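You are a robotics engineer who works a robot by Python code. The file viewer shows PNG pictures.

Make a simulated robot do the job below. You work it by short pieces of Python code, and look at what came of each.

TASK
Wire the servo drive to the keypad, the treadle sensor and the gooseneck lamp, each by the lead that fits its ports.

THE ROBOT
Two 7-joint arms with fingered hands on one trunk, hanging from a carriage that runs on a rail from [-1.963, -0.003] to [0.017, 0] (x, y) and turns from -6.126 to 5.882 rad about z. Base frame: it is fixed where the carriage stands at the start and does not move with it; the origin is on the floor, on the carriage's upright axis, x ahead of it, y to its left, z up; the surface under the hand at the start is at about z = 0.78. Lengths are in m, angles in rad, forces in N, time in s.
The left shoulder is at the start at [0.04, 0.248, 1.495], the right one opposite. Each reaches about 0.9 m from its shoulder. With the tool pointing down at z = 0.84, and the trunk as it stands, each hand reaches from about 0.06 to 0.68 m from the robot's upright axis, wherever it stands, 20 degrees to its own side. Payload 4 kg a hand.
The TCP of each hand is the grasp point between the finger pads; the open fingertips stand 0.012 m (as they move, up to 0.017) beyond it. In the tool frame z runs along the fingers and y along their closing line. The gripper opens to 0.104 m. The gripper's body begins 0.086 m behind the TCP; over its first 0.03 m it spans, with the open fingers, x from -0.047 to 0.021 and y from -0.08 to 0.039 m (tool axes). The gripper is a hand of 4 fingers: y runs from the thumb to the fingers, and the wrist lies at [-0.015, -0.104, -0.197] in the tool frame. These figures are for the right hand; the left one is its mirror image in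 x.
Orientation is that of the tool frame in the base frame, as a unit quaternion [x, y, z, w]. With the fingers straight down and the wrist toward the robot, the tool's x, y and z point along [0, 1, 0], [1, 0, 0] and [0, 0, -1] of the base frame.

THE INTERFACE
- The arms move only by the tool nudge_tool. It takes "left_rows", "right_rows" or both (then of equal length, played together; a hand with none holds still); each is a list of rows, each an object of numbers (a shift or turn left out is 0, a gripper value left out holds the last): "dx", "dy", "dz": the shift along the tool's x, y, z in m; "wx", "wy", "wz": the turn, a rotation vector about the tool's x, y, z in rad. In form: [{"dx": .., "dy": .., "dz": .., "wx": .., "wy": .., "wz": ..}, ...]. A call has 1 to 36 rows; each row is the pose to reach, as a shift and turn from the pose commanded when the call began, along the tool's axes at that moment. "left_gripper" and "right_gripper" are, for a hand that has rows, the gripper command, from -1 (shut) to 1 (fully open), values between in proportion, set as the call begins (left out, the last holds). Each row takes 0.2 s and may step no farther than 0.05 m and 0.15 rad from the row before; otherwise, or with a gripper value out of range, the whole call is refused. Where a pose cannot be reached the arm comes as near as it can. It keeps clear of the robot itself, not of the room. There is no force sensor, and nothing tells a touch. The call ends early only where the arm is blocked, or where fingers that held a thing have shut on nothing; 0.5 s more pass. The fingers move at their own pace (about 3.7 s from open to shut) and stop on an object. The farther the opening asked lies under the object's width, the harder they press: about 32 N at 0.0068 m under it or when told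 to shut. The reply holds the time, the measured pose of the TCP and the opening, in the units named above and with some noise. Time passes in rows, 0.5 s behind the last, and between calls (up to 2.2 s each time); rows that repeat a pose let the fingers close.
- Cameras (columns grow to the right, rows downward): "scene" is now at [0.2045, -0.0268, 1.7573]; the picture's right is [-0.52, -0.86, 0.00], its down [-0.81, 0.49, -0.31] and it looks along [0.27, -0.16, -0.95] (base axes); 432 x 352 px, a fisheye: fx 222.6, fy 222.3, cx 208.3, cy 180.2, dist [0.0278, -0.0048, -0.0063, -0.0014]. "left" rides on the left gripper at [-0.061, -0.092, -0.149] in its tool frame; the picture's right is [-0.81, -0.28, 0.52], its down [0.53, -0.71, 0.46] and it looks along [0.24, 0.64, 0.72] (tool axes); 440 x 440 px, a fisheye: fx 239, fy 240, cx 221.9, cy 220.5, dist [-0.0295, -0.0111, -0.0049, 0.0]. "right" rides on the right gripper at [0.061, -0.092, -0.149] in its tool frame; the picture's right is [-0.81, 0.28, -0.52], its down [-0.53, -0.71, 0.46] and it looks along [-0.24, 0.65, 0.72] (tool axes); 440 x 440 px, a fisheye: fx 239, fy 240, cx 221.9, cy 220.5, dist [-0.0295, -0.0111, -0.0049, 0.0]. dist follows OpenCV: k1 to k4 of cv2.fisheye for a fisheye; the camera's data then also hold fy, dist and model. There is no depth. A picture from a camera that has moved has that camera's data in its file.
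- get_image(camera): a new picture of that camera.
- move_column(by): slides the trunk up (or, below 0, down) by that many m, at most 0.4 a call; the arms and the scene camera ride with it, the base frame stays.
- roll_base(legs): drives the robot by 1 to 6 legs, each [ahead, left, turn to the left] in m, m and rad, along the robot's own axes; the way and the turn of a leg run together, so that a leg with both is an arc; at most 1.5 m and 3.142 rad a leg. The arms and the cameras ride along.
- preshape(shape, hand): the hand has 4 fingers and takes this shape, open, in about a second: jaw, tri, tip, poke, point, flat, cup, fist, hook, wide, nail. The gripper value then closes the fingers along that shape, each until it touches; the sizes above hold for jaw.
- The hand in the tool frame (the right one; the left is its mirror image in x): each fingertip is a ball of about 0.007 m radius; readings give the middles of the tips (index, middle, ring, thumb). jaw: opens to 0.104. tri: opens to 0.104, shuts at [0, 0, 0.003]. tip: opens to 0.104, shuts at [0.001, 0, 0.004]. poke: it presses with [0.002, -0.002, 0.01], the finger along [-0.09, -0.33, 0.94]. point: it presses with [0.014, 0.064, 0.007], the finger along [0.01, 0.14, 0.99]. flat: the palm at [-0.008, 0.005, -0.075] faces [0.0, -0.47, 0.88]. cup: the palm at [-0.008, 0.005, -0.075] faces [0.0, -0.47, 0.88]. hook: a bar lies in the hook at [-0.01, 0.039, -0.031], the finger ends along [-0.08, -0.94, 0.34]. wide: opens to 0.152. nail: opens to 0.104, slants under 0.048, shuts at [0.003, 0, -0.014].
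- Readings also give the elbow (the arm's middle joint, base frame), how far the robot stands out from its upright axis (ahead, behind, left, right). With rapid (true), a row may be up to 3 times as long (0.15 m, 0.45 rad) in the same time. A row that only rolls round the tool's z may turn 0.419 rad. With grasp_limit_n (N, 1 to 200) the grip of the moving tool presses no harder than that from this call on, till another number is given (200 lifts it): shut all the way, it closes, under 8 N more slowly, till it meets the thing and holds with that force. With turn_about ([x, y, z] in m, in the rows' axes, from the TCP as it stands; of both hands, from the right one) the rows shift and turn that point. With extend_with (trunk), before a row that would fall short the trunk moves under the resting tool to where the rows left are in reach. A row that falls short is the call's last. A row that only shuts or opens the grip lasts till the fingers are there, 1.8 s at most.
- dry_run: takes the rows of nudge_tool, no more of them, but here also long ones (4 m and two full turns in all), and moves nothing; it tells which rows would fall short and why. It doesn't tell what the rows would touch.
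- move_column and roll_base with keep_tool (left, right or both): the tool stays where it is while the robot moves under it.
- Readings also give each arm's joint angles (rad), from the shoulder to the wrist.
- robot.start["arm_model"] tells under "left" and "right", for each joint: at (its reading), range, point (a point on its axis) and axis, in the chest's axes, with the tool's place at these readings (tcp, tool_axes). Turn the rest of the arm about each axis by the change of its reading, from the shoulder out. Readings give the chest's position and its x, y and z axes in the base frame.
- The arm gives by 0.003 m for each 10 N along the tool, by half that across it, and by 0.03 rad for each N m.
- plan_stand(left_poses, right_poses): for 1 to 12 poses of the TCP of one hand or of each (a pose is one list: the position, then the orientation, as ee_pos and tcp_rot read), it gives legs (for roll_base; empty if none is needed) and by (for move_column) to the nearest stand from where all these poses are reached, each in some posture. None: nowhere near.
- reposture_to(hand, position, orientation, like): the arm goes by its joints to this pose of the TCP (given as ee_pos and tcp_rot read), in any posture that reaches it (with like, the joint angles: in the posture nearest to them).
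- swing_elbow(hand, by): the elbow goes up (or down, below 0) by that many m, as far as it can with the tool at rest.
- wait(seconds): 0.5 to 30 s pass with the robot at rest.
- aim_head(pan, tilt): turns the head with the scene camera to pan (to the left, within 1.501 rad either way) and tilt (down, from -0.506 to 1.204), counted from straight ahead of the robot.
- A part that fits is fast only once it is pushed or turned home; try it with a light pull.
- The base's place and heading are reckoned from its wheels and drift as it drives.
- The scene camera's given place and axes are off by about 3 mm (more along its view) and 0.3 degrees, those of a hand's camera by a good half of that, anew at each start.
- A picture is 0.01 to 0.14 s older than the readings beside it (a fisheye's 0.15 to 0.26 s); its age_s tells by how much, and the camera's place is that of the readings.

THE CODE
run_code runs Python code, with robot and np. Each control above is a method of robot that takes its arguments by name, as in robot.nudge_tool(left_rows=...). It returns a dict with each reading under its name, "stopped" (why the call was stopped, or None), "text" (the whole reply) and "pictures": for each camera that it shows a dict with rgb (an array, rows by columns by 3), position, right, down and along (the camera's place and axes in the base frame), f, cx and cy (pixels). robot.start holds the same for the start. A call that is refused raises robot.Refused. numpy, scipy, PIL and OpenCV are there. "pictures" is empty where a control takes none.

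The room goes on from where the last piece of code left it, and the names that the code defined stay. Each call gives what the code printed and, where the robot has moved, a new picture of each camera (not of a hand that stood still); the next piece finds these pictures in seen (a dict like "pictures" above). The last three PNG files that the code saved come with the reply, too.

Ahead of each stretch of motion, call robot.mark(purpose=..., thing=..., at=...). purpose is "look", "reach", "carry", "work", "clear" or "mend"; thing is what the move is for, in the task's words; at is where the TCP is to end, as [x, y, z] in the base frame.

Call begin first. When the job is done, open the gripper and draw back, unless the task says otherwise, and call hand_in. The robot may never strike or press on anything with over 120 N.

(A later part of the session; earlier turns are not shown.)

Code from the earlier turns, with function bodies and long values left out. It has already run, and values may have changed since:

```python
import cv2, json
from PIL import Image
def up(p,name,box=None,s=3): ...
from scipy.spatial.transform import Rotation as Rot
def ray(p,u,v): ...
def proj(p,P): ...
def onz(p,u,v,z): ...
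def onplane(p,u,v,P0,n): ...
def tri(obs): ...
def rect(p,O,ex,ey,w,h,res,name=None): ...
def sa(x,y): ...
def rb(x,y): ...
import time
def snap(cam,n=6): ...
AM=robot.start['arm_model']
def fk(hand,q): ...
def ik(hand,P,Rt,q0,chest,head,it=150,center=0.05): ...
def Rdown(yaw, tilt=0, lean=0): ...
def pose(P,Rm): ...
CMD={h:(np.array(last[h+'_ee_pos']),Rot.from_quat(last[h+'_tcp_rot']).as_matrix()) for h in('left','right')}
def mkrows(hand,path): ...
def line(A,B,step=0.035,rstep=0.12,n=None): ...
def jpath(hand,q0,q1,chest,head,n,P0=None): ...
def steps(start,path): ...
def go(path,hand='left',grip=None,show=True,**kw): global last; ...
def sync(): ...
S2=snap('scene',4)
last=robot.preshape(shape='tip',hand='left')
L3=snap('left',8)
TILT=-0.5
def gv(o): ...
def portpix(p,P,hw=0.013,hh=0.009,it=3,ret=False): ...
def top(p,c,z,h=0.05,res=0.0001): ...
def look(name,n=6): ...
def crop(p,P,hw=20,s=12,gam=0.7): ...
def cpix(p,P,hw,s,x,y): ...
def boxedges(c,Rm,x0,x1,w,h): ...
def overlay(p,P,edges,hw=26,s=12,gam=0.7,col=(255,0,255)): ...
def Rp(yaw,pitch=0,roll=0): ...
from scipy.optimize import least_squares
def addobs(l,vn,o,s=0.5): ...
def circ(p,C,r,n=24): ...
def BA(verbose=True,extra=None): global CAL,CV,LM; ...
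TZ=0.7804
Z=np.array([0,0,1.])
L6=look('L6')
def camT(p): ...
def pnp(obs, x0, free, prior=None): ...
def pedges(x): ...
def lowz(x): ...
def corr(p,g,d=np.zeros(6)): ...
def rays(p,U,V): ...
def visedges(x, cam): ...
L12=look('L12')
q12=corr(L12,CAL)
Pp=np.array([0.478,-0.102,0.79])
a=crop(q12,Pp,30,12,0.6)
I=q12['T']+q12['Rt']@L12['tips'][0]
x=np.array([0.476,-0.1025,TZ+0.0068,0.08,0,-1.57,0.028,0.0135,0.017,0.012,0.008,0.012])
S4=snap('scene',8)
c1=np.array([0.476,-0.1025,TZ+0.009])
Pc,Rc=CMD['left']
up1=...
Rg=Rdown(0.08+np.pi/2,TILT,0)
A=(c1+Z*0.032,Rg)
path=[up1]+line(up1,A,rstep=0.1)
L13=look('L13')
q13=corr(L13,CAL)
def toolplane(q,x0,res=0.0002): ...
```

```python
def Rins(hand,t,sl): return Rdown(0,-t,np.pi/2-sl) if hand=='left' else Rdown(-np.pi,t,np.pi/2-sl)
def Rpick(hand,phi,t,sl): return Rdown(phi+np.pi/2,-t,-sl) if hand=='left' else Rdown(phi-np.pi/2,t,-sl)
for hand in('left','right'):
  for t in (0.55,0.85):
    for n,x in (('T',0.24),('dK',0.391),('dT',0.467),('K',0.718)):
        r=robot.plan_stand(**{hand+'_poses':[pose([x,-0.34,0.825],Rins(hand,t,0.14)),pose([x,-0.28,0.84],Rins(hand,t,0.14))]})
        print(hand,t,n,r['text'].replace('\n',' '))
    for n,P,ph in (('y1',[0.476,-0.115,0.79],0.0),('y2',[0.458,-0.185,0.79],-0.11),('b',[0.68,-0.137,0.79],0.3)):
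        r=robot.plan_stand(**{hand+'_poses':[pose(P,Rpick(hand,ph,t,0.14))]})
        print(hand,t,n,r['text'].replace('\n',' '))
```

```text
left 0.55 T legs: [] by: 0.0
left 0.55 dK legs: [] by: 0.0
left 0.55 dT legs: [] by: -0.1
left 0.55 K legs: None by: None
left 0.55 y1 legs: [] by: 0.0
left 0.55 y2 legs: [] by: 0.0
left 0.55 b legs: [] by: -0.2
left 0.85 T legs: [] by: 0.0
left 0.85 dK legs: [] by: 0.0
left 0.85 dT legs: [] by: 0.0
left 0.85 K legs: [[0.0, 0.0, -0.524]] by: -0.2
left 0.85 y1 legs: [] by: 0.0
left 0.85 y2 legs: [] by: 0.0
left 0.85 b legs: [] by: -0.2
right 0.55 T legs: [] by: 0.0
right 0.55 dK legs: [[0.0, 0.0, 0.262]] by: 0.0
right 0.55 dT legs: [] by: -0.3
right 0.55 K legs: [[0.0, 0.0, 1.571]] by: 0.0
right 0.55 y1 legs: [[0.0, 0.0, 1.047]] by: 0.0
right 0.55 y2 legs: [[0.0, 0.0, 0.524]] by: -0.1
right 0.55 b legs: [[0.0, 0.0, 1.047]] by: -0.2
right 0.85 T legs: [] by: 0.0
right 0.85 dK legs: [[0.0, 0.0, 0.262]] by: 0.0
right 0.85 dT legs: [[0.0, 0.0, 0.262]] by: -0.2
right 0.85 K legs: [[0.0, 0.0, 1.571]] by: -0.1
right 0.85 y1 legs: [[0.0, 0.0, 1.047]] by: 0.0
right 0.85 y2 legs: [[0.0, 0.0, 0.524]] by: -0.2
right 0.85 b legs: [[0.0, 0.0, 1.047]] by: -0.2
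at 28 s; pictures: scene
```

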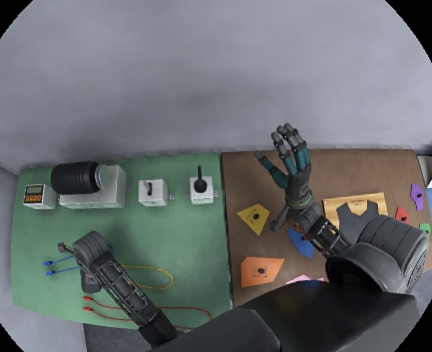

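```python
def family(hand,P,Rt,chest,head,q0,n=36):
    # analytic-ish sweep of the elbow circle: returns list of (q, elbow)
    m=AM[hand]; C=Rot.from_euler('z',head).as_matrix(); Pl=C.T@(np.array(P)-chest); Rl=C.T@Rt
    out=[]
    q,e,el,mg=ikfree(hand,Pl,Rl,q0)
    if e>1e-3: return out
    for sgn in(1,-1):
        qq=q.copy(); prev=None
        for i in range(n):
            p,Rm,pts,axs=fk(hand,qq); J=np.vstack([np.cross(axs,p-pts).T,0.3*axs.T])
            out.append((qq.copy(),C@pts[3]+chest))
            nv=np.linalg.svd(J)[2][-1]
            nv=nv*(sgn if prev is None else np.sign(nv@prev)); prev=nv
            e_=np.r_[Pl-p,0.3*Rot.from_matrix(Rl@Rm.T).as_rotvec()]
            qq=qq+0.12*nv+np.linalg.pinv(J)@e_
    return out
def ikfree(hand,Pl,Rl,q0,it=40):
    q=np.array(q0,float)
    for k in range(it):
        p,Rm,pts,axs=fk(hand,q); e=np.r_[Pl-p,0.3*Rot.from_matrix(Rl@Rm.T).as_rotvec()]
        if np.linalg.norm(e)<1e-5: break
        J=np.vstack([np.cross(axs,p-pts).T,0.3*axs.T]); dq=J.T@np.linalg.solve(J@J.T+1e-4*np.eye(6),e)
        q=q+dq*min(1,0.35/np.abs(dq).max()); q[3]=max(q[3],0.1)
    return q,np.linalg.norm(e),pts[3],0
def score(hand,q,el):
    rg=np.array(AM[hand]['range']).copy(); rg[1,0]=-0.2
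    q=(q+np.pi)%(2*np.pi)-np.pi
    return min(np.min(np.minimum(q-rg[:,0],rg[:,1]-q)),(el[1]+0.44)*5,(el[2]-0.88)*5)
def best(hand,P,Rt,st):
    q0=[0,0.3,0,1.5,-0.3,-1.2,1.0] if hand=='left' else [0,0.3,0,1.5,0,-1,0]
    fam=family(hand,P,Rt,np.array([st[0],0,st[2]]),st[1],q0,n=16)
    if not fam: return -9,None,None
    return max(((score(hand,q,el),q,el) for q,el in fam),key=lambda a:a[0])
t0=time.time()
def tasks(hand,t,sl=0.14): return [([x,-0.335,0.825],Rins(hand,t,sl)) for x in(0.24,0.391,0.467,0.718)]+[(P,Rpick(hand,ph,t,sl)) for P,ph in(([0.476,-0.115,0.79],0.0),([0.458,-0.185,0.79],-0.11),([0.68,-0.137,0.79],0.3))]
for hand,sts in(('left',[(bx,h,cz) for bx in(0,-0.12) for h in(-0.8,-1.09,-1.4) for cz in(1.12,1.255,1.35)]),('right',[(bx,h,cz) for bx in(0,-0.25) for h in(0,0.4,0.8) for cz in(1.255,)])):
  for t in(0.55,0.85):
    for st in sts:
        print(hand,t,st,np.round([best(hand,P,Rt,st)[0] for P,Rt in tasks(hand,t)],2))
print(time.time()-t0)
```

```text
left 0.55 (0, -0.8, 1.12) [-0.26 -0.05  0.12 -9.   -0.27 -0.23 -0.01]
left 0.55 (0, -0.8, 1.255) [ 0.41  0.6   0.63 -9.   -0.   -0.03  0.15]
left 0.55 (0, -0.8, 1.35) [ 0.52  0.54  0.36 -9.    0.09  0.08 -9.  ]
left 0.55 (0, -1.09, 1.12) [-0.27 -0.08  0.06 -9.   -0.27 -0.27 -0.02]
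left 0.55 (0, -1.09, 1.255) [ 0.45  0.61  0.71 -9.    0.   -0.01  0.15]
left 0.55 (0, -1.09, 1.35) [ 0.72  0.83  0.84 -9.    0.09  0.09  0.16]
left 0.55 (0, -1.4, 1.12) [-0.12  0.05  0.18  0.29 -0.3  -0.3   0.02]
left 0.55 (0, -1.4, 1.255) [ 0.45  0.7   0.77 -9.   -0.02 -0.03  0.21]
left 0.55 (0, -1.4, 1.35) [ 0.74  0.84  0.95 -9.    0.09  0.09  0.31]
left 0.55 (-0.12, -0.8, 1.12) [-0.11  0.25  0.39 -9.   -0.19 -0.16 -9.  ]
left 0.55 (-0.12, -0.8, 1.255) [ 0.55  0.59 -9.   -9.    0.11  0.1  -9.  ]
left 0.55 (-0.12, -0.8, 1.35) [ 0.55 -9.   -9.   -9.    0.21  0.15 -9.  ]
left 0.55 (-0.12, -1.09, 1.12) [-0.13  0.15  0.34 -9.   -0.23 -0.22  0.29]
left 0.55 (-0.12, -1.09, 1.255) [ 0.57  0.67  0.58 -9.    0.12  0.11 -9.  ]
left 0.55 (-0.12, -1.09, 1.35) [ 0.81  0.74 -9.   -9.    0.23  0.22 -9.  ]
left 0.55 (-0.12, -1.4, 1.12) [ 0.01  0.26  0.43 -9.   -0.23 -0.23  0.36]
left 0.55 (-0.12, -1.4, 1.255) [ 0.65  0.8   0.7  -9.    0.12  0.12  0.5 ]
left 0.55 (-0.12, -1.4, 1.35) [ 0.81  0.89  0.59 -9.    0.22  0.22 -9.  ]
left 0.85 (0, -0.8, 1.12) [-0.26 -0.17 -0.04 -9.   -0.26 -0.26  0.  ]
left 0.85 (0, -0.8, 1.255) [ 0.35  0.49  0.6  -9.    0.06  0.04 -0.02]
left 0.85 (0, -0.8, 1.35) [ 0.55  0.61  0.59 -9.   -0.02  0.02 -9.  ]
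left 0.85 (0, -1.09, 1.12) [-0.28 -0.14 -0.04  0.52 -0.26 -0.28 -0.1 ]
left 0.85 (0, -1.09, 1.255) [ 0.42  0.55  0.63 -9.    0.06  0.04  0.18]
left 0.85 (0, -1.09, 1.35) [ 0.7   0.82  0.86 -9.    0.   -0.02  0.11]
left 0.85 (0, -1.4, 1.12) [-0.08  0.05  0.13  0.59 -0.26 -0.28 -0.08]
left 0.85 (0, -1.4, 1.255) [0.34 0.57 0.64 0.41 0.03 0.02 0.23]
left 0.85 (0, -1.4, 1.35) [ 0.64  0.67  0.75 -9.   -0.03 -0.02  0.1 ]
left 0.85 (-0.12, -0.8, 1.12) [-0.21  0.05  0.25 -9.   -0.24 -0.2  -9.  ]
left 0.85 (-0.12, -0.8, 1.255) [ 0.45  0.68  0.63 -9.    0.17  0.14 -9.  ]
left 0.85 (-0.12, -0.8, 1.35) [ 0.6   0.55 -9.   -9.    0.03  0.03 -9.  ]
left 0.85 (-0.12, -1.09, 1.12) [-0.18  0.03  0.18 -9.   -0.28 -0.25  0.17]
left 0.85 (-0.12, -1.09, 1.255) [ 0.52  0.68  0.79 -9.    0.18  0.18 -9.  ]
left 0.85 (-0.12, -1.09, 1.35) [ 0.8   0.87  0.64 -9.    0.1   0.08 -9.  ]
left 0.85 (-0.12, -1.4, 1.12) [ 0.02  0.19  0.32 -9.   -0.26 -0.29  0.23]
left 0.85 (-0.12, -1.4, 1.255) [ 0.51  0.68  0.79 -9.    0.18  0.18  0.26]
left 0.85 (-0.12, -1.4, 1.35) [ 0.65  0.82  0.94 -9.    0.1   0.11 -9.  ]
right 0.55 (0, 0, 1.255) [0.14 0.34 0.36 0.52 0.2  0.23 0.33]
right 0.55 (0, 0.4, 1.255) [-0.18  0.18  0.3   0.46  0.2   0.22  0.48]
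right 0.55 (0, 0.8, 1.255) [0.08 0.16 0.07 0.52 0.2  0.21 0.47]
right 0.55 (-0.25, 0, 1.255) [ 0.34  0.46  0.52 -9.   -9.   -9.   -9.  ]
right 0.55 (-0.25, 0.4, 1.255) [ 0.34  0.4   0.46 -9.    0.4   0.39 -9.  ]
right 0.55 (-0.25, 0.8, 1.255) [ 0.15  0.47  0.52 -9.    0.35  0.33  0.54]
right 0.85 (0, 0, 1.255) [0.21 0.37 0.35 0.45 0.26 0.25 0.28]
right 0.85 (0, 0.4, 1.255) [0.03 0.26 0.4  0.56 0.28 0.33 0.27]
right 0.85 (0, 0.8, 1.255) [0.05 0.18 0.23 0.57 0.25 0.2  0.33]
right 0.85 (-0.25, 0, 1.255) [ 0.36  0.52  0.46 -9.   -9.    0.13 -9.  ]
right 0.85 (-0.25, 0.4, 1.255) [ 0.43  0.44  0.56 -9.    0.36  0.38 -9.  ]
right 0.85 (-0.25, 0.8, 1.255) [ 0.29  0.51  0.57 -9.    0.36  0.37  0.61]
3.8374533653259277
at 28 s; pictures: none, as the robot has not moved
```

```python
def Rx(a): return Rot.from_euler('x',a).as_matrix()
def Rins(t,sl): return Rdown(0,-t,np.pi/2)@Rx(-sl)
def Rpick(phi,t,sl): return Rdown(phi+np.pi/2,-t,0)@Rx(-sl)
def tasks(t,sl=0.1): return [([x,-0.335,0.825],Rins(t,sl)) for x in(0.24,0.391,0.467,0.718)]+[(P,Rpick(ph,t,sl)) for P,ph in(([0.476,-0.115,0.79],0.0),([0.458,-0.185,0.79],-0.11),([0.68,-0.137,0.79],0.3),([0.665,-0.1,0.79],0.3))]+[([0.514,0.018,0.79],Rpick(0,0.5,0)),([0.075,-0.335,0.825],Rdown(0,-0.5))]
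print('T dK dT K y1 y2 b2 b1 red lamp')
for bx in(0,-0.08,-0.12,-0.16):
  for h in(-1.09,-1.25,-1.4):
    for cz in(1.255,1.3):
        st=(bx,h,cz); print(st,np.round([best('left',P,Rt,st)[0] for P,Rt in tasks(0.7)],2))
```

```text
T dK dT K y1 y2 b2 b1 red lamp
(0, -1.09, 1.255) [ 0.41  0.55  0.65 -9.    0.01  0.01  0.16  0.15  0.13  0.13]
(0, -1.09, 1.3) [ 0.63  0.77  0.81 -9.    0.05  0.05  0.15  0.19  0.19  0.16]
(0, -1.25, 1.255) [ 0.49  0.63  0.72 -9.   -0.   -0.01  0.18  0.17  0.15  0.14]
(0, -1.25, 1.3) [ 0.62  0.84  0.88 -9.    0.06  0.05  0.22  0.22  0.2   0.17]
(0, -1.4, 1.255) [ 0.41  0.66  0.72 -9.   -0.01  0.    0.21  0.18  0.15  0.14]
(0, -1.4, 1.3) [ 0.54  0.72  0.79 -9.    0.06  0.05  0.25  0.21  0.19  0.18]
(-0.08, -1.09, 1.255) [ 0.48  0.65  0.67 -9.    0.09  0.09  0.2   0.29  0.2   0.24]
(-0.08, -1.09, 1.3) [ 0.7   0.81  0.72 -9.    0.15  0.12 -9.    0.18  0.26  0.3 ]
(-0.08, -1.25, 1.255) [ 0.56  0.72  0.73 -9.    0.11  0.1   0.32  0.31  0.21  0.25]
(-0.08, -1.25, 1.3) [ 0.73  0.87  0.78 -9.    0.14  0.14  0.17  0.28  0.27  0.3 ]
(-0.08, -1.4, 1.255) [ 0.52  0.73  0.79 -9.    0.1   0.1   0.37  0.33  0.21  0.24]
(-0.08, -1.4, 1.3) [ 0.66  0.8   0.84 -9.    0.13  0.13  0.28  0.34  0.28  0.3 ]
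(-0.12, -1.09, 1.255) [ 0.52  0.71  0.63 -9.    0.15  0.13 -9.    0.25  0.24  0.25]
(-0.12, -1.09, 1.3) [ 0.74  0.77  0.63 -9.    0.19  0.17 -9.   -9.    0.3   0.35]
(-0.12, -1.25, 1.255) [ 0.6   0.76  0.68 -9.    0.15  0.15  0.24  0.37  0.23  0.26]
(-0.12, -1.25, 1.3) [ 0.81  0.83  0.71 -9.    0.18  0.18 -9.    0.22  0.3   0.35]
(-0.12, -1.4, 1.255) [ 0.6   0.77  0.74 -9.    0.14  0.14  0.36  0.42  0.25  0.3 ]
(-0.12, -1.4, 1.3) [ 0.69  0.84  0.77 -9.    0.18  0.17  0.19  0.33  0.3   0.35]
(-0.16, -1.09, 1.255) [ 0.56  0.67  0.52 -9.    0.2   0.17 -9.   -9.    0.27  0.28]
(-0.16, -1.09, 1.3) [ 0.78  0.72 -9.   -9.    0.24  0.22 -9.   -9.    0.35  0.4 ]
(-0.16, -1.25, 1.255) [ 0.64  0.72  0.61 -9.    0.18  0.19 -9.    0.29  0.29  0.28]
(-0.16, -1.25, 1.3) [ 0.85  0.77  0.53 -9.    0.24  0.23 -9.   -9.    0.35  0.41]
(-0.16, -1.4, 1.255) [ 0.67  0.78  0.67 -9.    0.19  0.18  0.24  0.4   0.28  0.31]
(-0.16, -1.4, 1.3) [ 0.73  0.83  0.68 -9.    0.25  0.24 -9.    0.21  0.35  0.41]
at 28 s; pictures: none, as the robot has not moved
```

```python
h=last['robot x, y, heading'][2]
robot.mark(purpose='reach',thing='yellow lead, near plug',at=[float(v) for v in CMD['left'][0]])
last=robot.roll_base(legs=[[float(-0.12*np.cos(h)),float(0.12*np.sin(h)),0],[0,0,-0.315]],keep_tool='left'); print(last['text']); sync()
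L14=look('L14'); q14=corr(L14,CAL)
Image.fromarray(np.hstack([top(corr(p,CAL),[0.465,-0.15],TZ+0.0165,h=0.06,res=0.00018) for p in (L13,L14)])).save('b.png')
```

```text
t: 33.2
left_ee_pos: [0.4753, -0.108, 0.8212]
left_tcp_rot: [-0.015, 0.97, -0.014, 0.244]
left_opening: 0.0325
left_shape: tip
left_fingertips: [[0.0002, 0.0237, 0.004], [0.0084, -0.0038, -0.0472], [0.0253, -0.0064, -0.0547], [-0.0003, -0.0251, 0.0024]]
left_joint angles: [-0.194, -0.049, 0.618, 2.016, -0.719, -1.927, 2.321]
left_elbow: [0.1276, 0.038, 0.9274]
right_ee_pos: [-0.3023, -0.3546, 1.122]
right_tcp_rot: [0.64, 0.1, 0.128, 0.751]
right_opening: 0.1037
right_shape: jaw
right_fingertips: [[0.0064, 0.058, 0.0026], [-0.0113, 0.0592, 0.0045], [-0.0283, 0.0582, -0.0009], [0.0009, -0.0588, 0.0021]]
right_joint angles: [-0.953, 0.279, 0.045, 2.445, 0.234, 0.899, -0.03]
right_elbow: [-0.4847, 0.1382, 1.0519]
trunk travel left (down, up): [-0.377, 0.386]
robot x, y, heading: [-0.1193, 0.0007, -1.405]
stands out: [0.353, 0.269, 0.583, 0.403]
chest position: [-0.119, -0.0005, 1.2547]
chest axes: [[0.1663, -0.9861, -0.0001], [0.9861, 0.1663, 0.0], [0.0, -0.0001, 1.0]]
head pan, tilt: [-0.543, 1.251]
L14 cam in tool [-0.0601 -0.0928 -0.1484]
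at 33 s; pictures: scene, right, b.png
```

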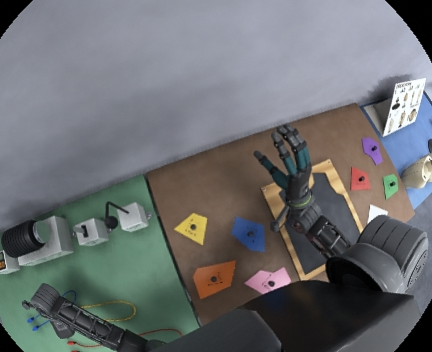

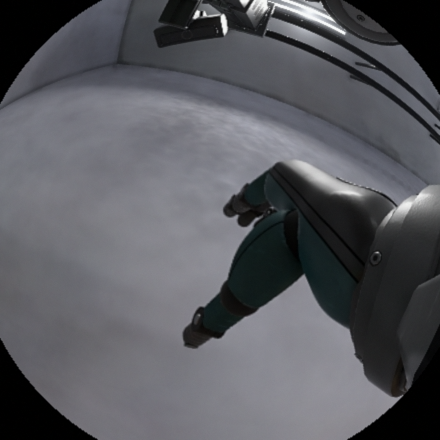

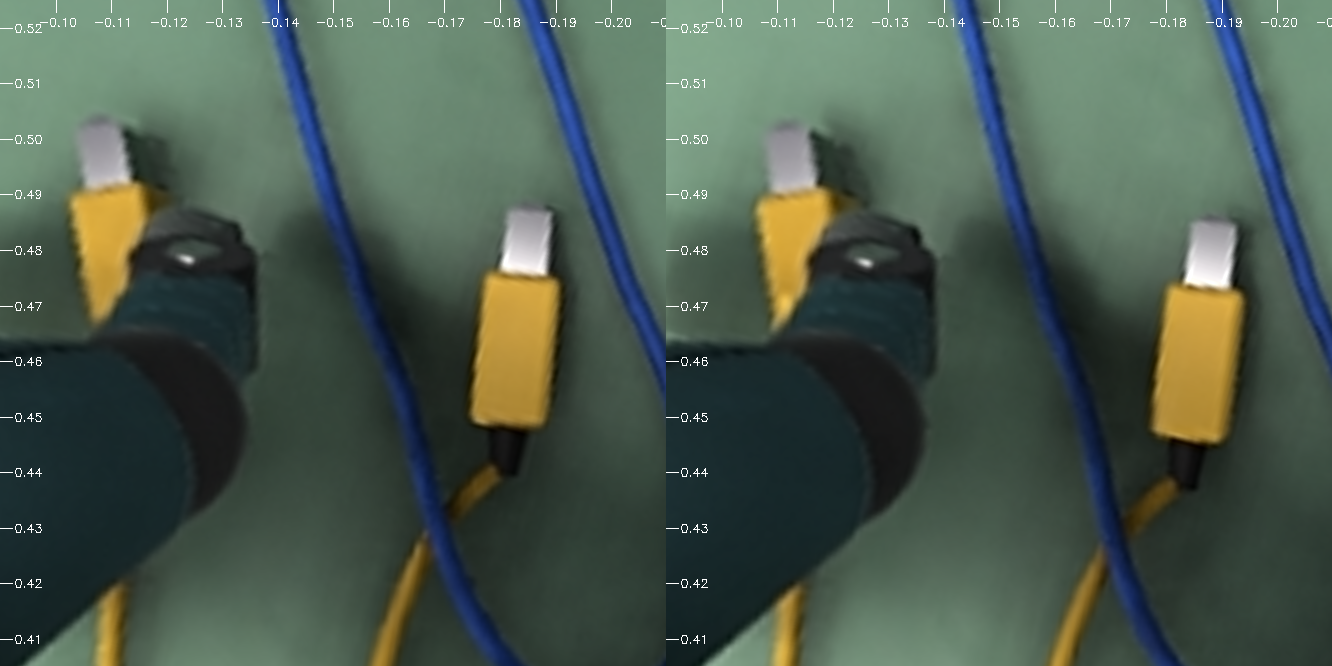

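```python
from scipy.ndimage import map_coordinates, gaussian_filter
def fitedges(q,x0,free,prior=None,mask=None,rng=2.5,iters=4,vis=None,thr=6,wp=0.05,verbose=True):
    vis=vis or visedges
    img=np.asarray(q['rgb'],np.float32); x=np.array(x0,float); sc=np.array([1e-3]*3+[.05]*3+[1e-3]*6)[free]; x0=x.copy()
    for it in range(iters):
        E=np.array(vis(x,q['position'])); Rm=Rp(*x[3:6])
        Lc=(E.mean(1)-x[:3])@Rm
        isb=Lc[:,0]<=x[6]/2+1e-6
        isb&=~((np.abs(Lc[:,0]-x[6]/2)<1e-6)&(np.abs(Lc[:,1])<x[10]/2+1e-6)&(np.abs(Lc[:,2])<x[11]/2+1e-6))
        N=np.where(isb[:,None],Lc/x[6:9],(Lc-[x[6]/2,0,0])/x[9:12])
        def pts(y): return y[:3]+np.where(isb[:,None],N*y[6:9],N*y[9:12]+[y[6]/2,0,0])@Rp(*y[3:6]).T
        m=proj(q,E.mean(1)); d=proj(q,E[:,1])-proj(q,E[:,0]); ln=np.linalg.norm(d,axis=1); d/=ln[:,None]; nr=np.c_[-d[:,1],d[:,0]]
        r_=rng if it<iters-2 else min(rng,1.3)
        ss=np.arange(-r_-0.5,r_+0.51,0.1); prof=0
        for o in(-0.7,0,0.7):
            P=m[:,None]+ss[None,:,None]*nr[:,None]+o*d[:,None]
            prof=prof+np.stack([map_coordinates(img[...,k],[P[...,1],P[...,0]],order=3,prefilter=True,mode='nearest') for k in range(3)],-1)/3
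        g=np.linalg.norm(prof[:,10:]-prof[:,:-10],axis=-1); s2=ss[5:-5]
        k=g.argmax(1); st=g.max(1); ok=(k>0)&(k<len(s2)-1)&(st>thr)
        if mask is not None: ok&=mask[np.round(m[:,1]).astype(int).clip(0,439),np.round(m[:,0]).astype(int).clip(0,439)]==0
        tgt=m+s2[k][:,None]*nr; w=np.clip(st/40,0,1)*np.sqrt(np.clip(ln/2,0,1.5))*ok
        def f(v):
            y=x0.copy(); y[free]+=v*sc
            r=((proj(q,pts(y))-tgt)*nr).sum(1)*w/0.3
            r=np.sign(r)*np.sqrt(2*1.5**2*np.log1p(r**2/(2*1.5**2)))
            return np.r_[r,prior(y) if prior else [],v*wp]
        s=least_squares(f,(x[free]-x0[free])/sc); x=x0.copy(); x[free]+=s.x*sc
    if verbose: print('n',ok.sum(),'rms px',np.sqrt((((proj(q,pts(x))-tgt)*nr).sum(1)**2*w**2).sum()/(w**2).sum()).round(2),x)
    return x
YD=[0.028,0.0135,0.0168,0.012,0.008,0.0118]
x=np.array([0.4595,-0.1855,TZ+0.0084,-0.11,0,0]+YD)
Y2=fitedges(q14,x,[0,1,3,6,7,9,10])
Image.fromarray(overlay(q14,Y2[:3],visedges(Y2,q14['position']),36,12)).save('a.png')
def unit(phi): return np.array([np.cos(phi),np.sin(phi),0]),np.array([-np.sin(phi),np.cos(phi),0])
MID=np.array([0.0,-0.001,0.0037])
Rg=Rpick(Y2[3],0.65,0.1); ax,nn=unit(Y2[3])
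Pg=np.array([Y2[0],Y2[1],TZ+0.0098])+ax*0.0015-Rg@MID
CMD['left']=(q14['T'],q14['Rt'])
A=(Pg+Z*0.018,Rg)
path=line(CMD['left'],A,step=0.025,rstep=0.1)
print(robot.dry_run(left_rows=mkrows('left',path+[(Pg,Rg)]))['text'])
```

```text
n 87 rms px 0.31 [ 0.4597 -0.1855  0.7888 -0.1161  0.      0.      0.0275  0.0137  0.0168
  0.012   0.008   0.0118]
every row is in reach
left fingertips at the last pose, as now bent (base frame): [[0.462, -0.161, 0.792], [0.422, -0.189, 0.825], [0.405, -0.191, 0.821], [0.459, -0.209, 0.789]]
at 33 s; pictures: scene, a.png
```

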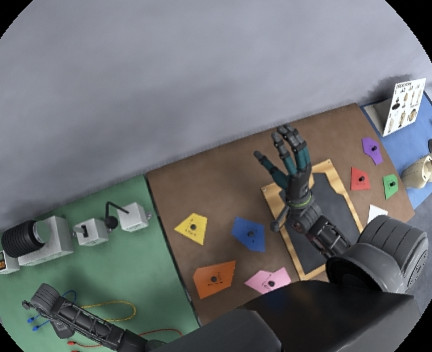

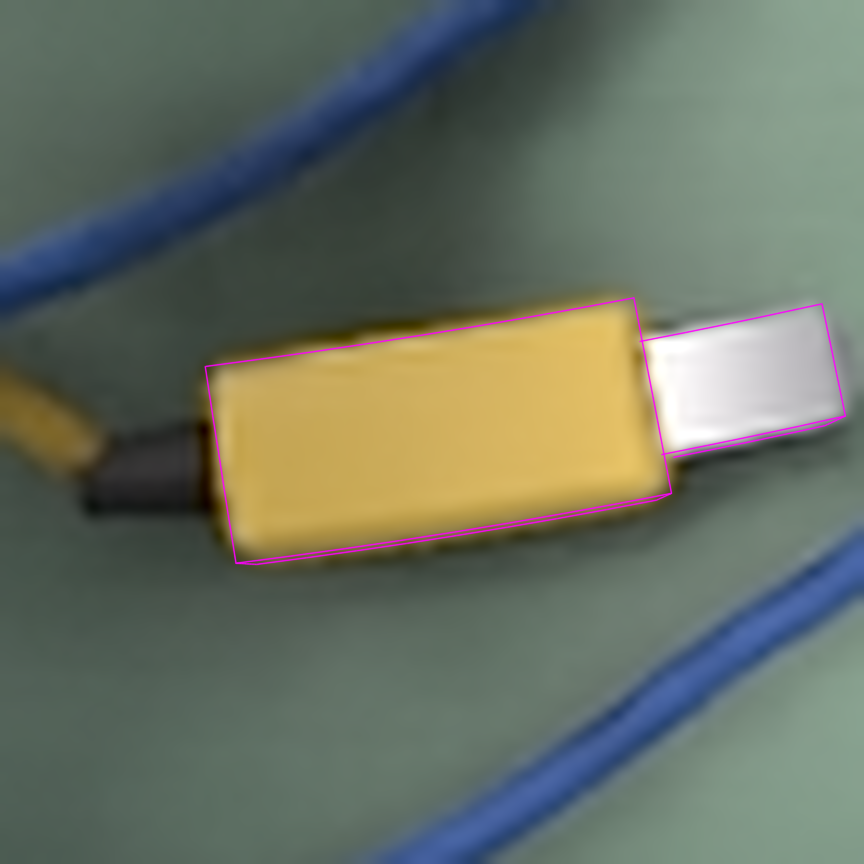

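```python
def go(path,hand='left',grip=None,show=True,check=True,**kw):
    global last
    a={hand+'_rows':mkrows(hand,path)}
    if check:
        t=robot.dry_run(**a)['text']
        if 'every row is in reach' not in t: raise RuntimeError(t)
    if grip is not None: a[hand+'_gripper']=float(grip)
    last=robot.nudge_tool(**a,**kw)
    Pm=np.array(last[hand+'_ee_pos']); Rm=Rot.from_quat(last[hand+'_tcp_rot']).as_matrix()
    odd=[l for l in last['text'].split('\n') if not any(l.startswith(k) for k in('t:','left_','right_','trunk travel','robot x','stands out','chest','head pan'))and 'allow a turn' not in l]
    if last['stopped'] or any('out of reach' in l for l in odd): CMD[hand]=(Pm,Rm)
    else: CMD[hand]=(np.array(path[-1][0],float),path[-1][1])
    if odd: print(odd)
    if show: print('t',last['t'],'stopped',last['stopped'],'pos',Pm,'err mm',((Pm-path[-1][0])*1000).round(1),'rot err',Rot.from_matrix(Rm@path[-1][1].T).as_rotvec(),'open',last[hand+'_opening'],'\n q',last[hand+'_joint angles'],'elbow',last[hand+'_elbow'],'chest',last['chest position'],'tips',last[hand+'_fingertips'][0],last[hand+'_fingertips'][3])
    return last
def mark(pu,th,P): robot.mark(purpose=pu,thing=th,at=[round(float(v),4) for v in P])
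mark('reach','yellow lead, near plug',Pg)
go(path+[(Pg+Z*0.011,Rg),(Pg+Z*0.004,Rg)],grip=gv(0.023))
L15=look('L15'); q15=corr(L15,CAL); print(q15['T']-CMD['left'][0])
def handmask(q,grow=1):
    m=np.zeros((440,440),np.uint8)
    for i,r in((0,0.0078),(3,0.0095)):
        C=q['T']+q['Rt']@q['tips'][i]; cv2.fillConvexPoly(m,np.round(proj(q,np.array([e[0] for e in circ(q,C,r)]))).astype(np.int32),1)
    im=np.asarray(q['rgb'],np.float32)
    teal=(im[...,2]>im[...,0]*1.25)&(im[...,1]>im[...,0]*1.2)&(im[...,2]>im[...,1]*0.95)&(im[...,2]<im[...,1]*1.35)
    teal[:,236:]=False
    teal=cv2.morphologyEx(teal.astype(np.uint8),cv2.MORPH_OPEN,np.ones((3,3),np.uint8))
    return cv2.dilate(m|teal,np.ones((3,3),np.uint8),iterations=grow)
Y2b=fitedges(q15,Y2,[0,1,3],mask=handmask(q15),rng=4,iters=6)
Y2b=fitedges(q15,Y2b,[0,1,2,3,7,8,10,11],mask=handmask(q15),prior=lambda x:[(lowz(x)-TZ)/1e-4])
def show(q,x,hw=36,s=12,extra=[],vis=None):
    E=(vis or visedges)(x,q['position'])+extra
    for i in(0,3): E=E+circ(q,q['T']+q['Rt']@q['tips'][i],0.007)
    return overlay(q,x[:3]+Rp(*x[3:6])[:,0]*0.008,E,hw,s)
def tipsin(q,x): return np.array([Rp(*x[3:6]).T@(q['T']+q['Rt']@q['tips'][i]-x[:3]) for i in(0,3)])*1000
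print(tipsin(q15,Y2b))
Image.fromarray(show(q15,Y2b)).save('a.png')
```

```text
t 34.8 stopped None pos [ 0.4575 -0.1848  0.7975] err mm [-1.5  0.   0.3] rot err [ 0.001  -0.004  -0.0019] open 0.0201 
 q [-0.105, -0.014, 0.377, 1.78, -0.923, -1.902, 2.522] elbow [0.1373, 0.0077, 0.925] chest [-0.1191, -0.0006, 1.2549] tips [-0.0009, 0.0184, 0.0037] [0.0001, -0.0189, 0.0027]
L15 cam in tool [-0.0631 -0.0927 -0.1476]
[ 0.0003 -0.0006  0.0005]
n 51 rms px 0.38 [ 0.458  -0.1881  0.7888 -0.0856  0.      0.      0.0275  0.0137  0.0168
  0.012   0.008   0.0118]
n 59 rms px 0.26 [ 0.4591 -0.1859  0.7875 -0.1399  0.      0.      0.0275  0.0126  0.0143
  0.012   0.0083  0.0113]
[[  1.5228  19.2041   9.3291]
 [  3.2407 -17.9738   6.4757]]
at 35 s; pictures: scene, left, a.png
```

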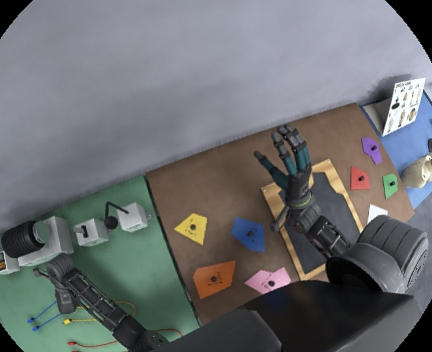

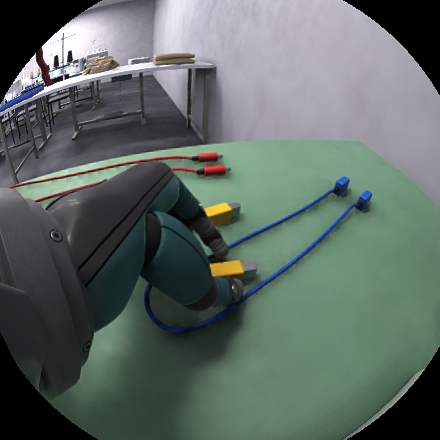

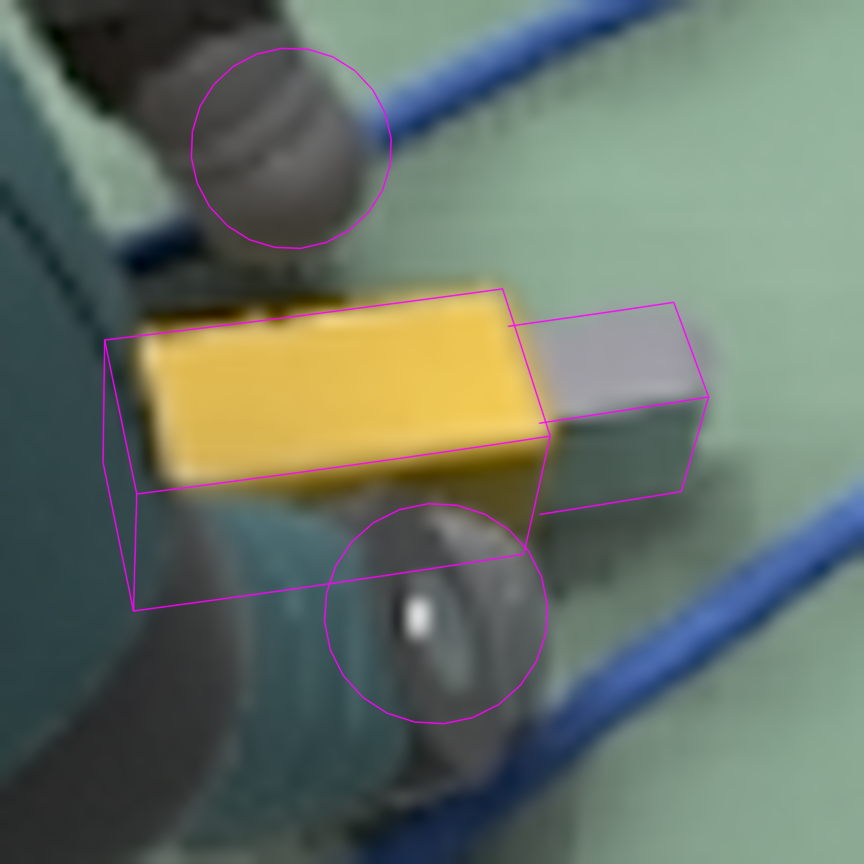

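```python
Pg=Pg-nn*0.0008
mark('reach','yellow lead, near plug',Pg)
go([(Pg,Rg)])
L16=look('L16'); q16=corr(L16,CAL)
go([(Pg,Rg)],grip=-1,grasp_limit_n=30)
L17=look('L17'); q17=corr(L17,CAL)
YD=[0.028,0.0137,0.017,0.012,0.008,0.012]
def nosevis(x,cam):
    Rm=Rp(*x[3:6]); out=[]
    for a,b in visedges(x,cam):
        l=Rm.T@((a+b)/2-x[:3])
        if l[0]>x[6]/2+1e-5: out.append((a,b))
    return out
x=np.array([0.4591,-0.187,TZ+0.0085,-0.116,0,0]+YD)
Y16=fitedges(q16,x,[0,1],mask=handmask(q16),vis=nosevis,iters=6); print(tipsin(q16,Y16))
Y17=fitedges(q17,x,[0,1],mask=handmask(q17),vis=nosevis,iters=6); print(tipsin(q17,Y17))
Image.fromarray(np.hstack([show(q16,Y16,30,12),show(q17,Y17,30,12)])).save('a.png')
def fixcrop(p,box=(205,235,275,305),s=10,gam=0.7):
    im=cv2.resize(np.asarray(p['rgb'],np.float32)[box[1]:box[3],box[0]:box[2]],None,fx=s,fy=s,interpolation=cv2.INTER_LANCZOS4)
    return (np.clip(im/255,0,1)**gam*255).astype(np.uint8)
Image.fromarray(np.hstack([fixcrop(L16),fixcrop(L17)])).save('b.png')
```

```text
t 35.5 stopped None pos [ 0.4578 -0.1844  0.7957] err mm [-1.1  1.2  2.5] rot err [ 0.0011  0.0004 -0.0017] open 0.0201 
 q [-0.106, -0.017, 0.377, 1.773, -0.922, -1.895, 2.529] elbow [0.1377, 0.0076, 0.9305] chest [-0.119, -0.0006, 1.2549] tips [-0.0009, 0.0184, 0.0037] [0.0001, -0.0189, 0.0027]
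L16 cam in tool [-0.0599 -0.093  -0.1467]
t 36.8 stopped None pos [ 0.458  -0.1847  0.7952] err mm [-0.9  0.9  2. ] rot err [ 0.001  -0.0021 -0.0019] open 0.0035 
 q [-0.105, -0.017, 0.377, 1.772, -0.922, -1.895, 2.531] elbow [0.1369, 0.0099, 0.9296] chest [-0.1189, -0.0007, 1.2549] tips [-0.0074, 0.0112, 0.0049] [0.0, -0.0111, 0.0031]
L17 cam in tool [-0.0609 -0.0922 -0.1485]
n 34 rms px 0.27 [ 0.4588 -0.1859  0.7889 -0.116   0.      0.      0.028   0.0137  0.017
  0.012   0.008   0.012 ]
[[  1.6444  19.2765   4.1414]
 [  2.4399 -17.9385   1.3662]]
n 16 rms px 0.6 [ 0.4617 -0.1851  0.7889 -0.116   0.      0.      0.028   0.0137  0.017
  0.012   0.008   0.012 ]
[[  4.8966  11.1279   7.4682]
 [ -0.7635 -11.2326   2.6451]]
at 37 s; pictures: scene, left, a.png, b.png
```

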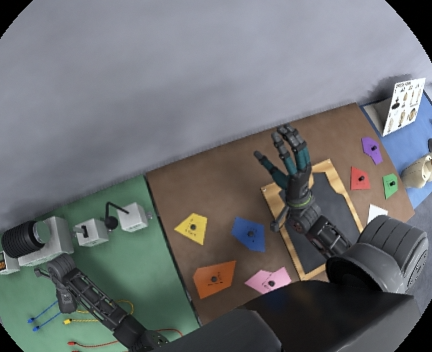

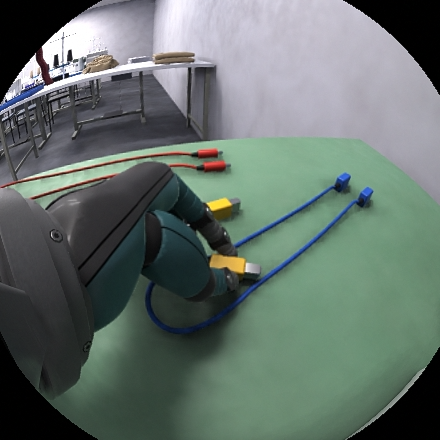

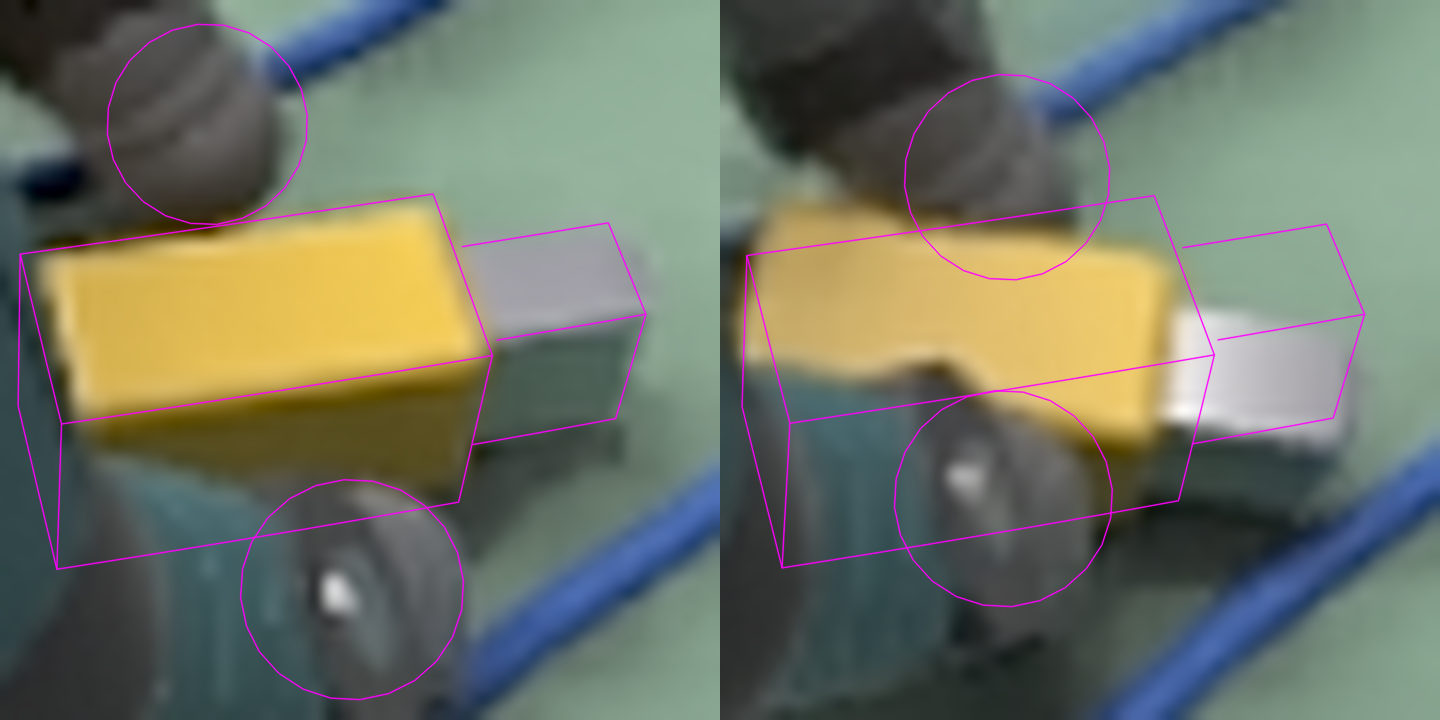

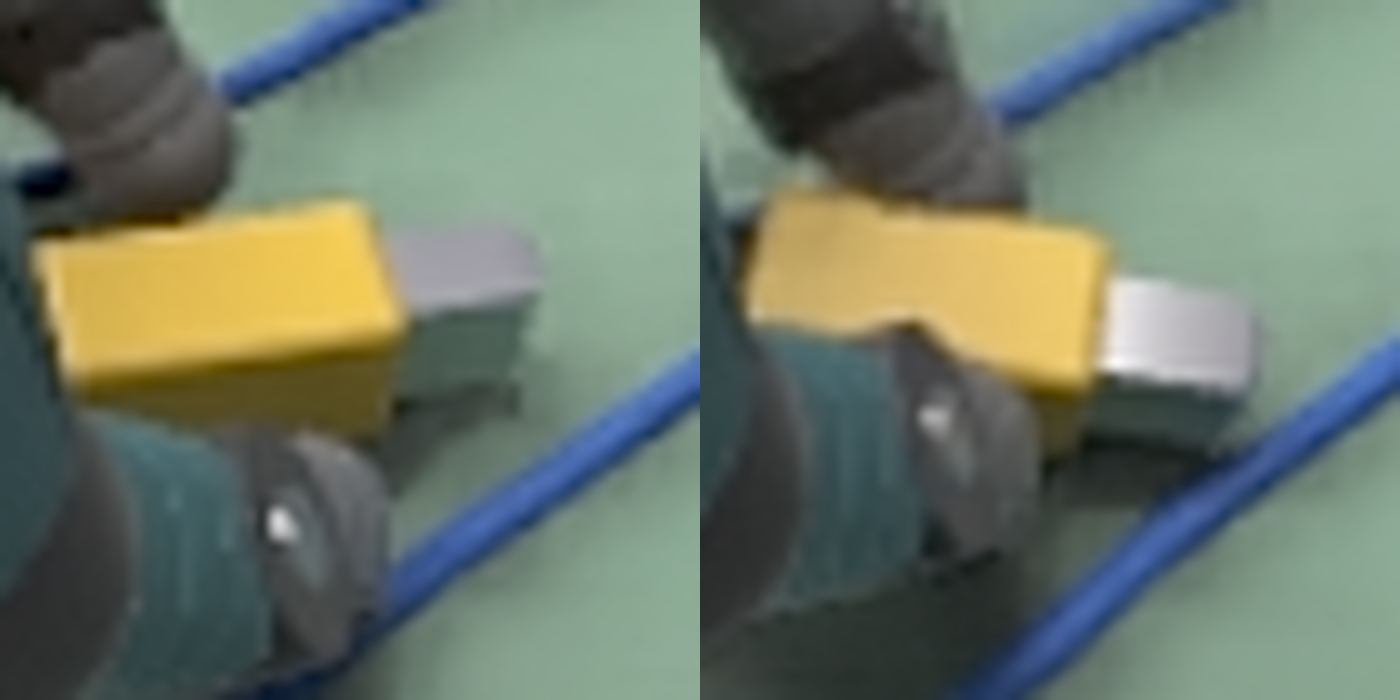

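```python
L17b=look('L17b'); print(np.abs(L17b['rgb']-L17['rgb']).max())
x=np.array([0.4605,-0.186,TZ+0.0095,-0.35,0,0.15]+YD)
Y17=fitedges(q17,x,[0,1,3],mask=handmask(q17),rng=4,iters=6)
Y17=fitedges(q17,Y17,[0,1,3,4,5],mask=handmask(q17),iters=6,wp=0.5); print(tipsin(q17,Y17))
Y16=fitedges(q16,Y16,[0,1,3,4,5],mask=handmask(q16),iters=6,wp=0.5); print(tipsin(q16,Y16))
Image.fromarray(np.hstack([show(q16,Y16,30,12),show(q17,Y17,30,12)])).save('a.png')
print(last['text'])
Image.fromarray(np.hstack([fixcrop(p,(130,150,290,330),4) for p in(L16,L17)])).save('b.png')
```

```text
L17b cam in tool [-0.0609 -0.0921 -0.1488]
38.333344
n 51 rms px 0.46 [ 0.4601 -0.1854  0.7899 -0.4546  0.      0.15    0.028   0.0137  0.017
  0.012   0.008   0.012 ]
n 67 rms px 0.34 [ 0.4609 -0.1831  0.7899 -0.4819  0.1007  0.2151  0.028   0.0137  0.017
  0.012   0.008   0.012 ]
[[  1.5295  11.8755   4.2182]
 [  4.7156 -11.468    4.6858]]
n 65 rms px 0.43 [ 0.4583 -0.1861  0.7889 -0.1384 -0.0402 -0.0076  0.028   0.0137  0.017
  0.012   0.008   0.012 ]
[[  1.8741  19.5723   4.218 ]
 [  3.3911 -17.5929   1.0974]]
t: 36.8
left_ee_pos: [0.458, -0.1847, 0.7952]
left_tcp_rot: [0.04, 0.945, 0.029, 0.322]
left_opening: 0.0035
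left_shape: tip
left_fingertips: [[-0.0074, 0.0112, 0.0049], [0.0088, -0.0022, -0.0525], [0.0254, -0.0068, -0.0612], [0.0, -0.0111, 0.0031]]
left_joint angles: [-0.105, -0.017, 0.377, 1.772, -0.922, -1.895, 2.531]
left_elbow: [0.1369, 0.0099, 0.9296]
right_ee_pos: [-0.302, -0.3549, 1.1221]
right_tcp_rot: [0.64, 0.1, 0.128, 0.751]
right_opening: 0.1037
right_shape: jaw
right_fingertips: [[0.0064, 0.058, 0.0026], [-0.0113, 0.0592, 0.0045], [-0.0283, 0.0582, -0.0009], [0.0009, -0.0588, 0.0021]]
right_joint angles: [-0.953, 0.279, 0.044, 2.443, 0.232, 0.901, -0.031]
right_elbow: [-0.4847, 0.1382, 1.0519]
left joints allow a turn about the tool's z of: [5.411, -0.873]
trunk travel left (down, up): [-0.377, 0.386]
robot x, y, heading: [-0.1193, 0.0007, -1.405]
stands out: [0.424, 0.269, 0.561, 0.403]
chest position: [-0.1189, -0.0007, 1.2549]
chest axes: [[0.1667, -0.986, 0.0001], [0.986, 0.1667, 0.0001], [-0.0002, 0.0001, 1.0]]
head pan, tilt: [-0.543, 1.251]
at 37 s; pictures: a.png, b.png
```

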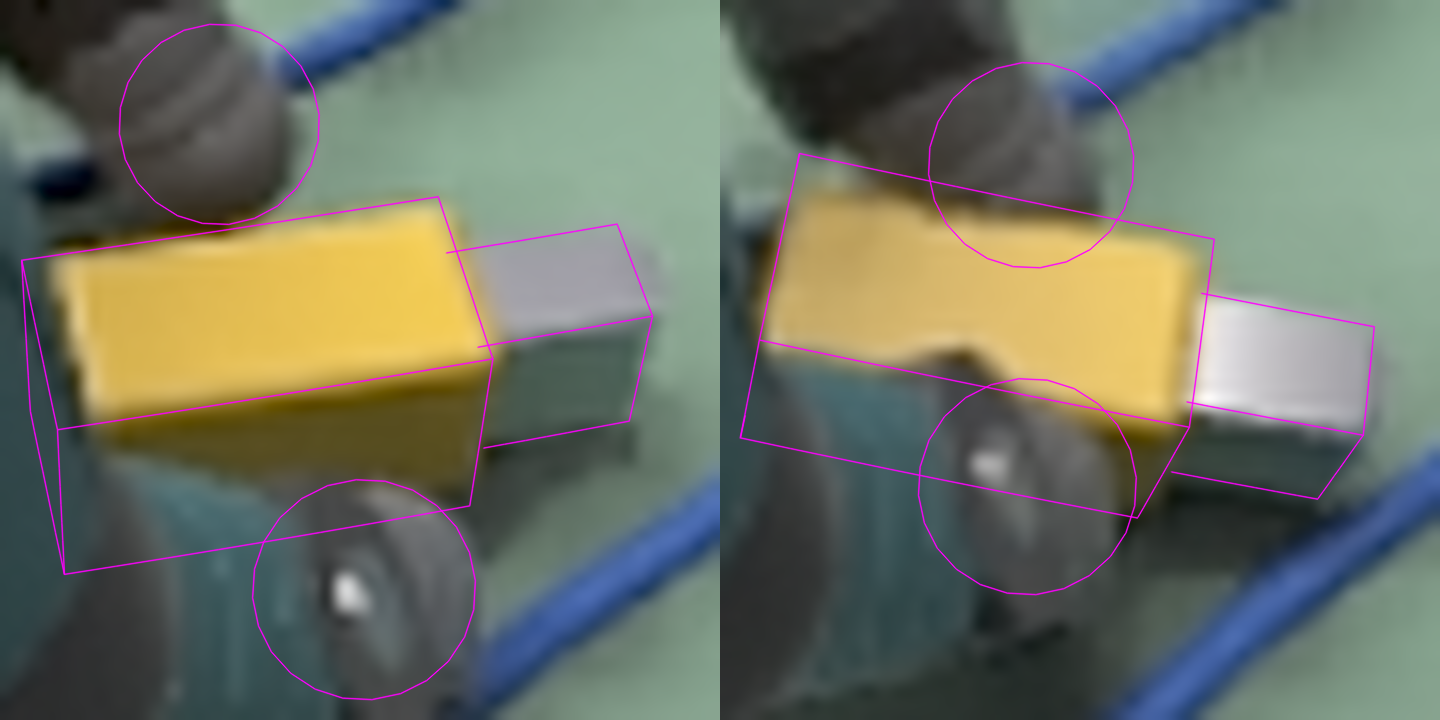

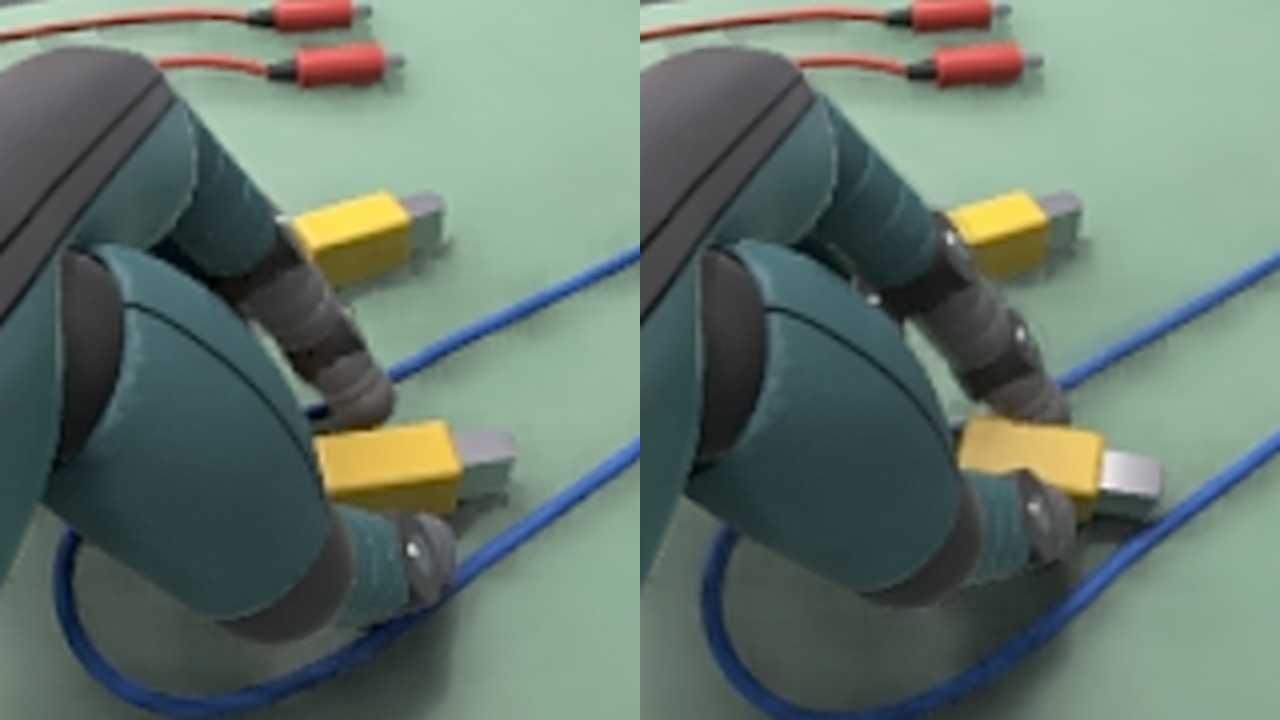

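```python
mark('mend','yellow lead, near plug: ease the pinch',Pg)
go([(Pg,Rg)]*2,grip=-1,grasp_limit_n=12)
L18=look('L18'); q18=corr(L18,CAL)
Image.fromarray(np.hstack([fixcrop(p,(170,190,290,330),4) for p in(L16,L17b,L18)])).save('b.png')
```

```text
t 38.2 stopped None pos [ 0.4577 -0.1858  0.7927] err mm [-1.2 -0.2 -0.5] rot err [-0.0015 -0.0021 -0.0006] open 0.0038 
 q [-0.106, -0.017, 0.377, 1.773, -0.922, -1.895, 2.531] elbow [0.1369, 0.0099, 0.9296] chest [-0.1189, -0.0008, 1.2549] tips [-0.0051, 0.0115, 0.005] [0.0023, -0.0114, 0.0019]
L18 cam in tool [-0.0626 -0.0902 -0.1498]
at 38 s; pictures: scene, b.png
```

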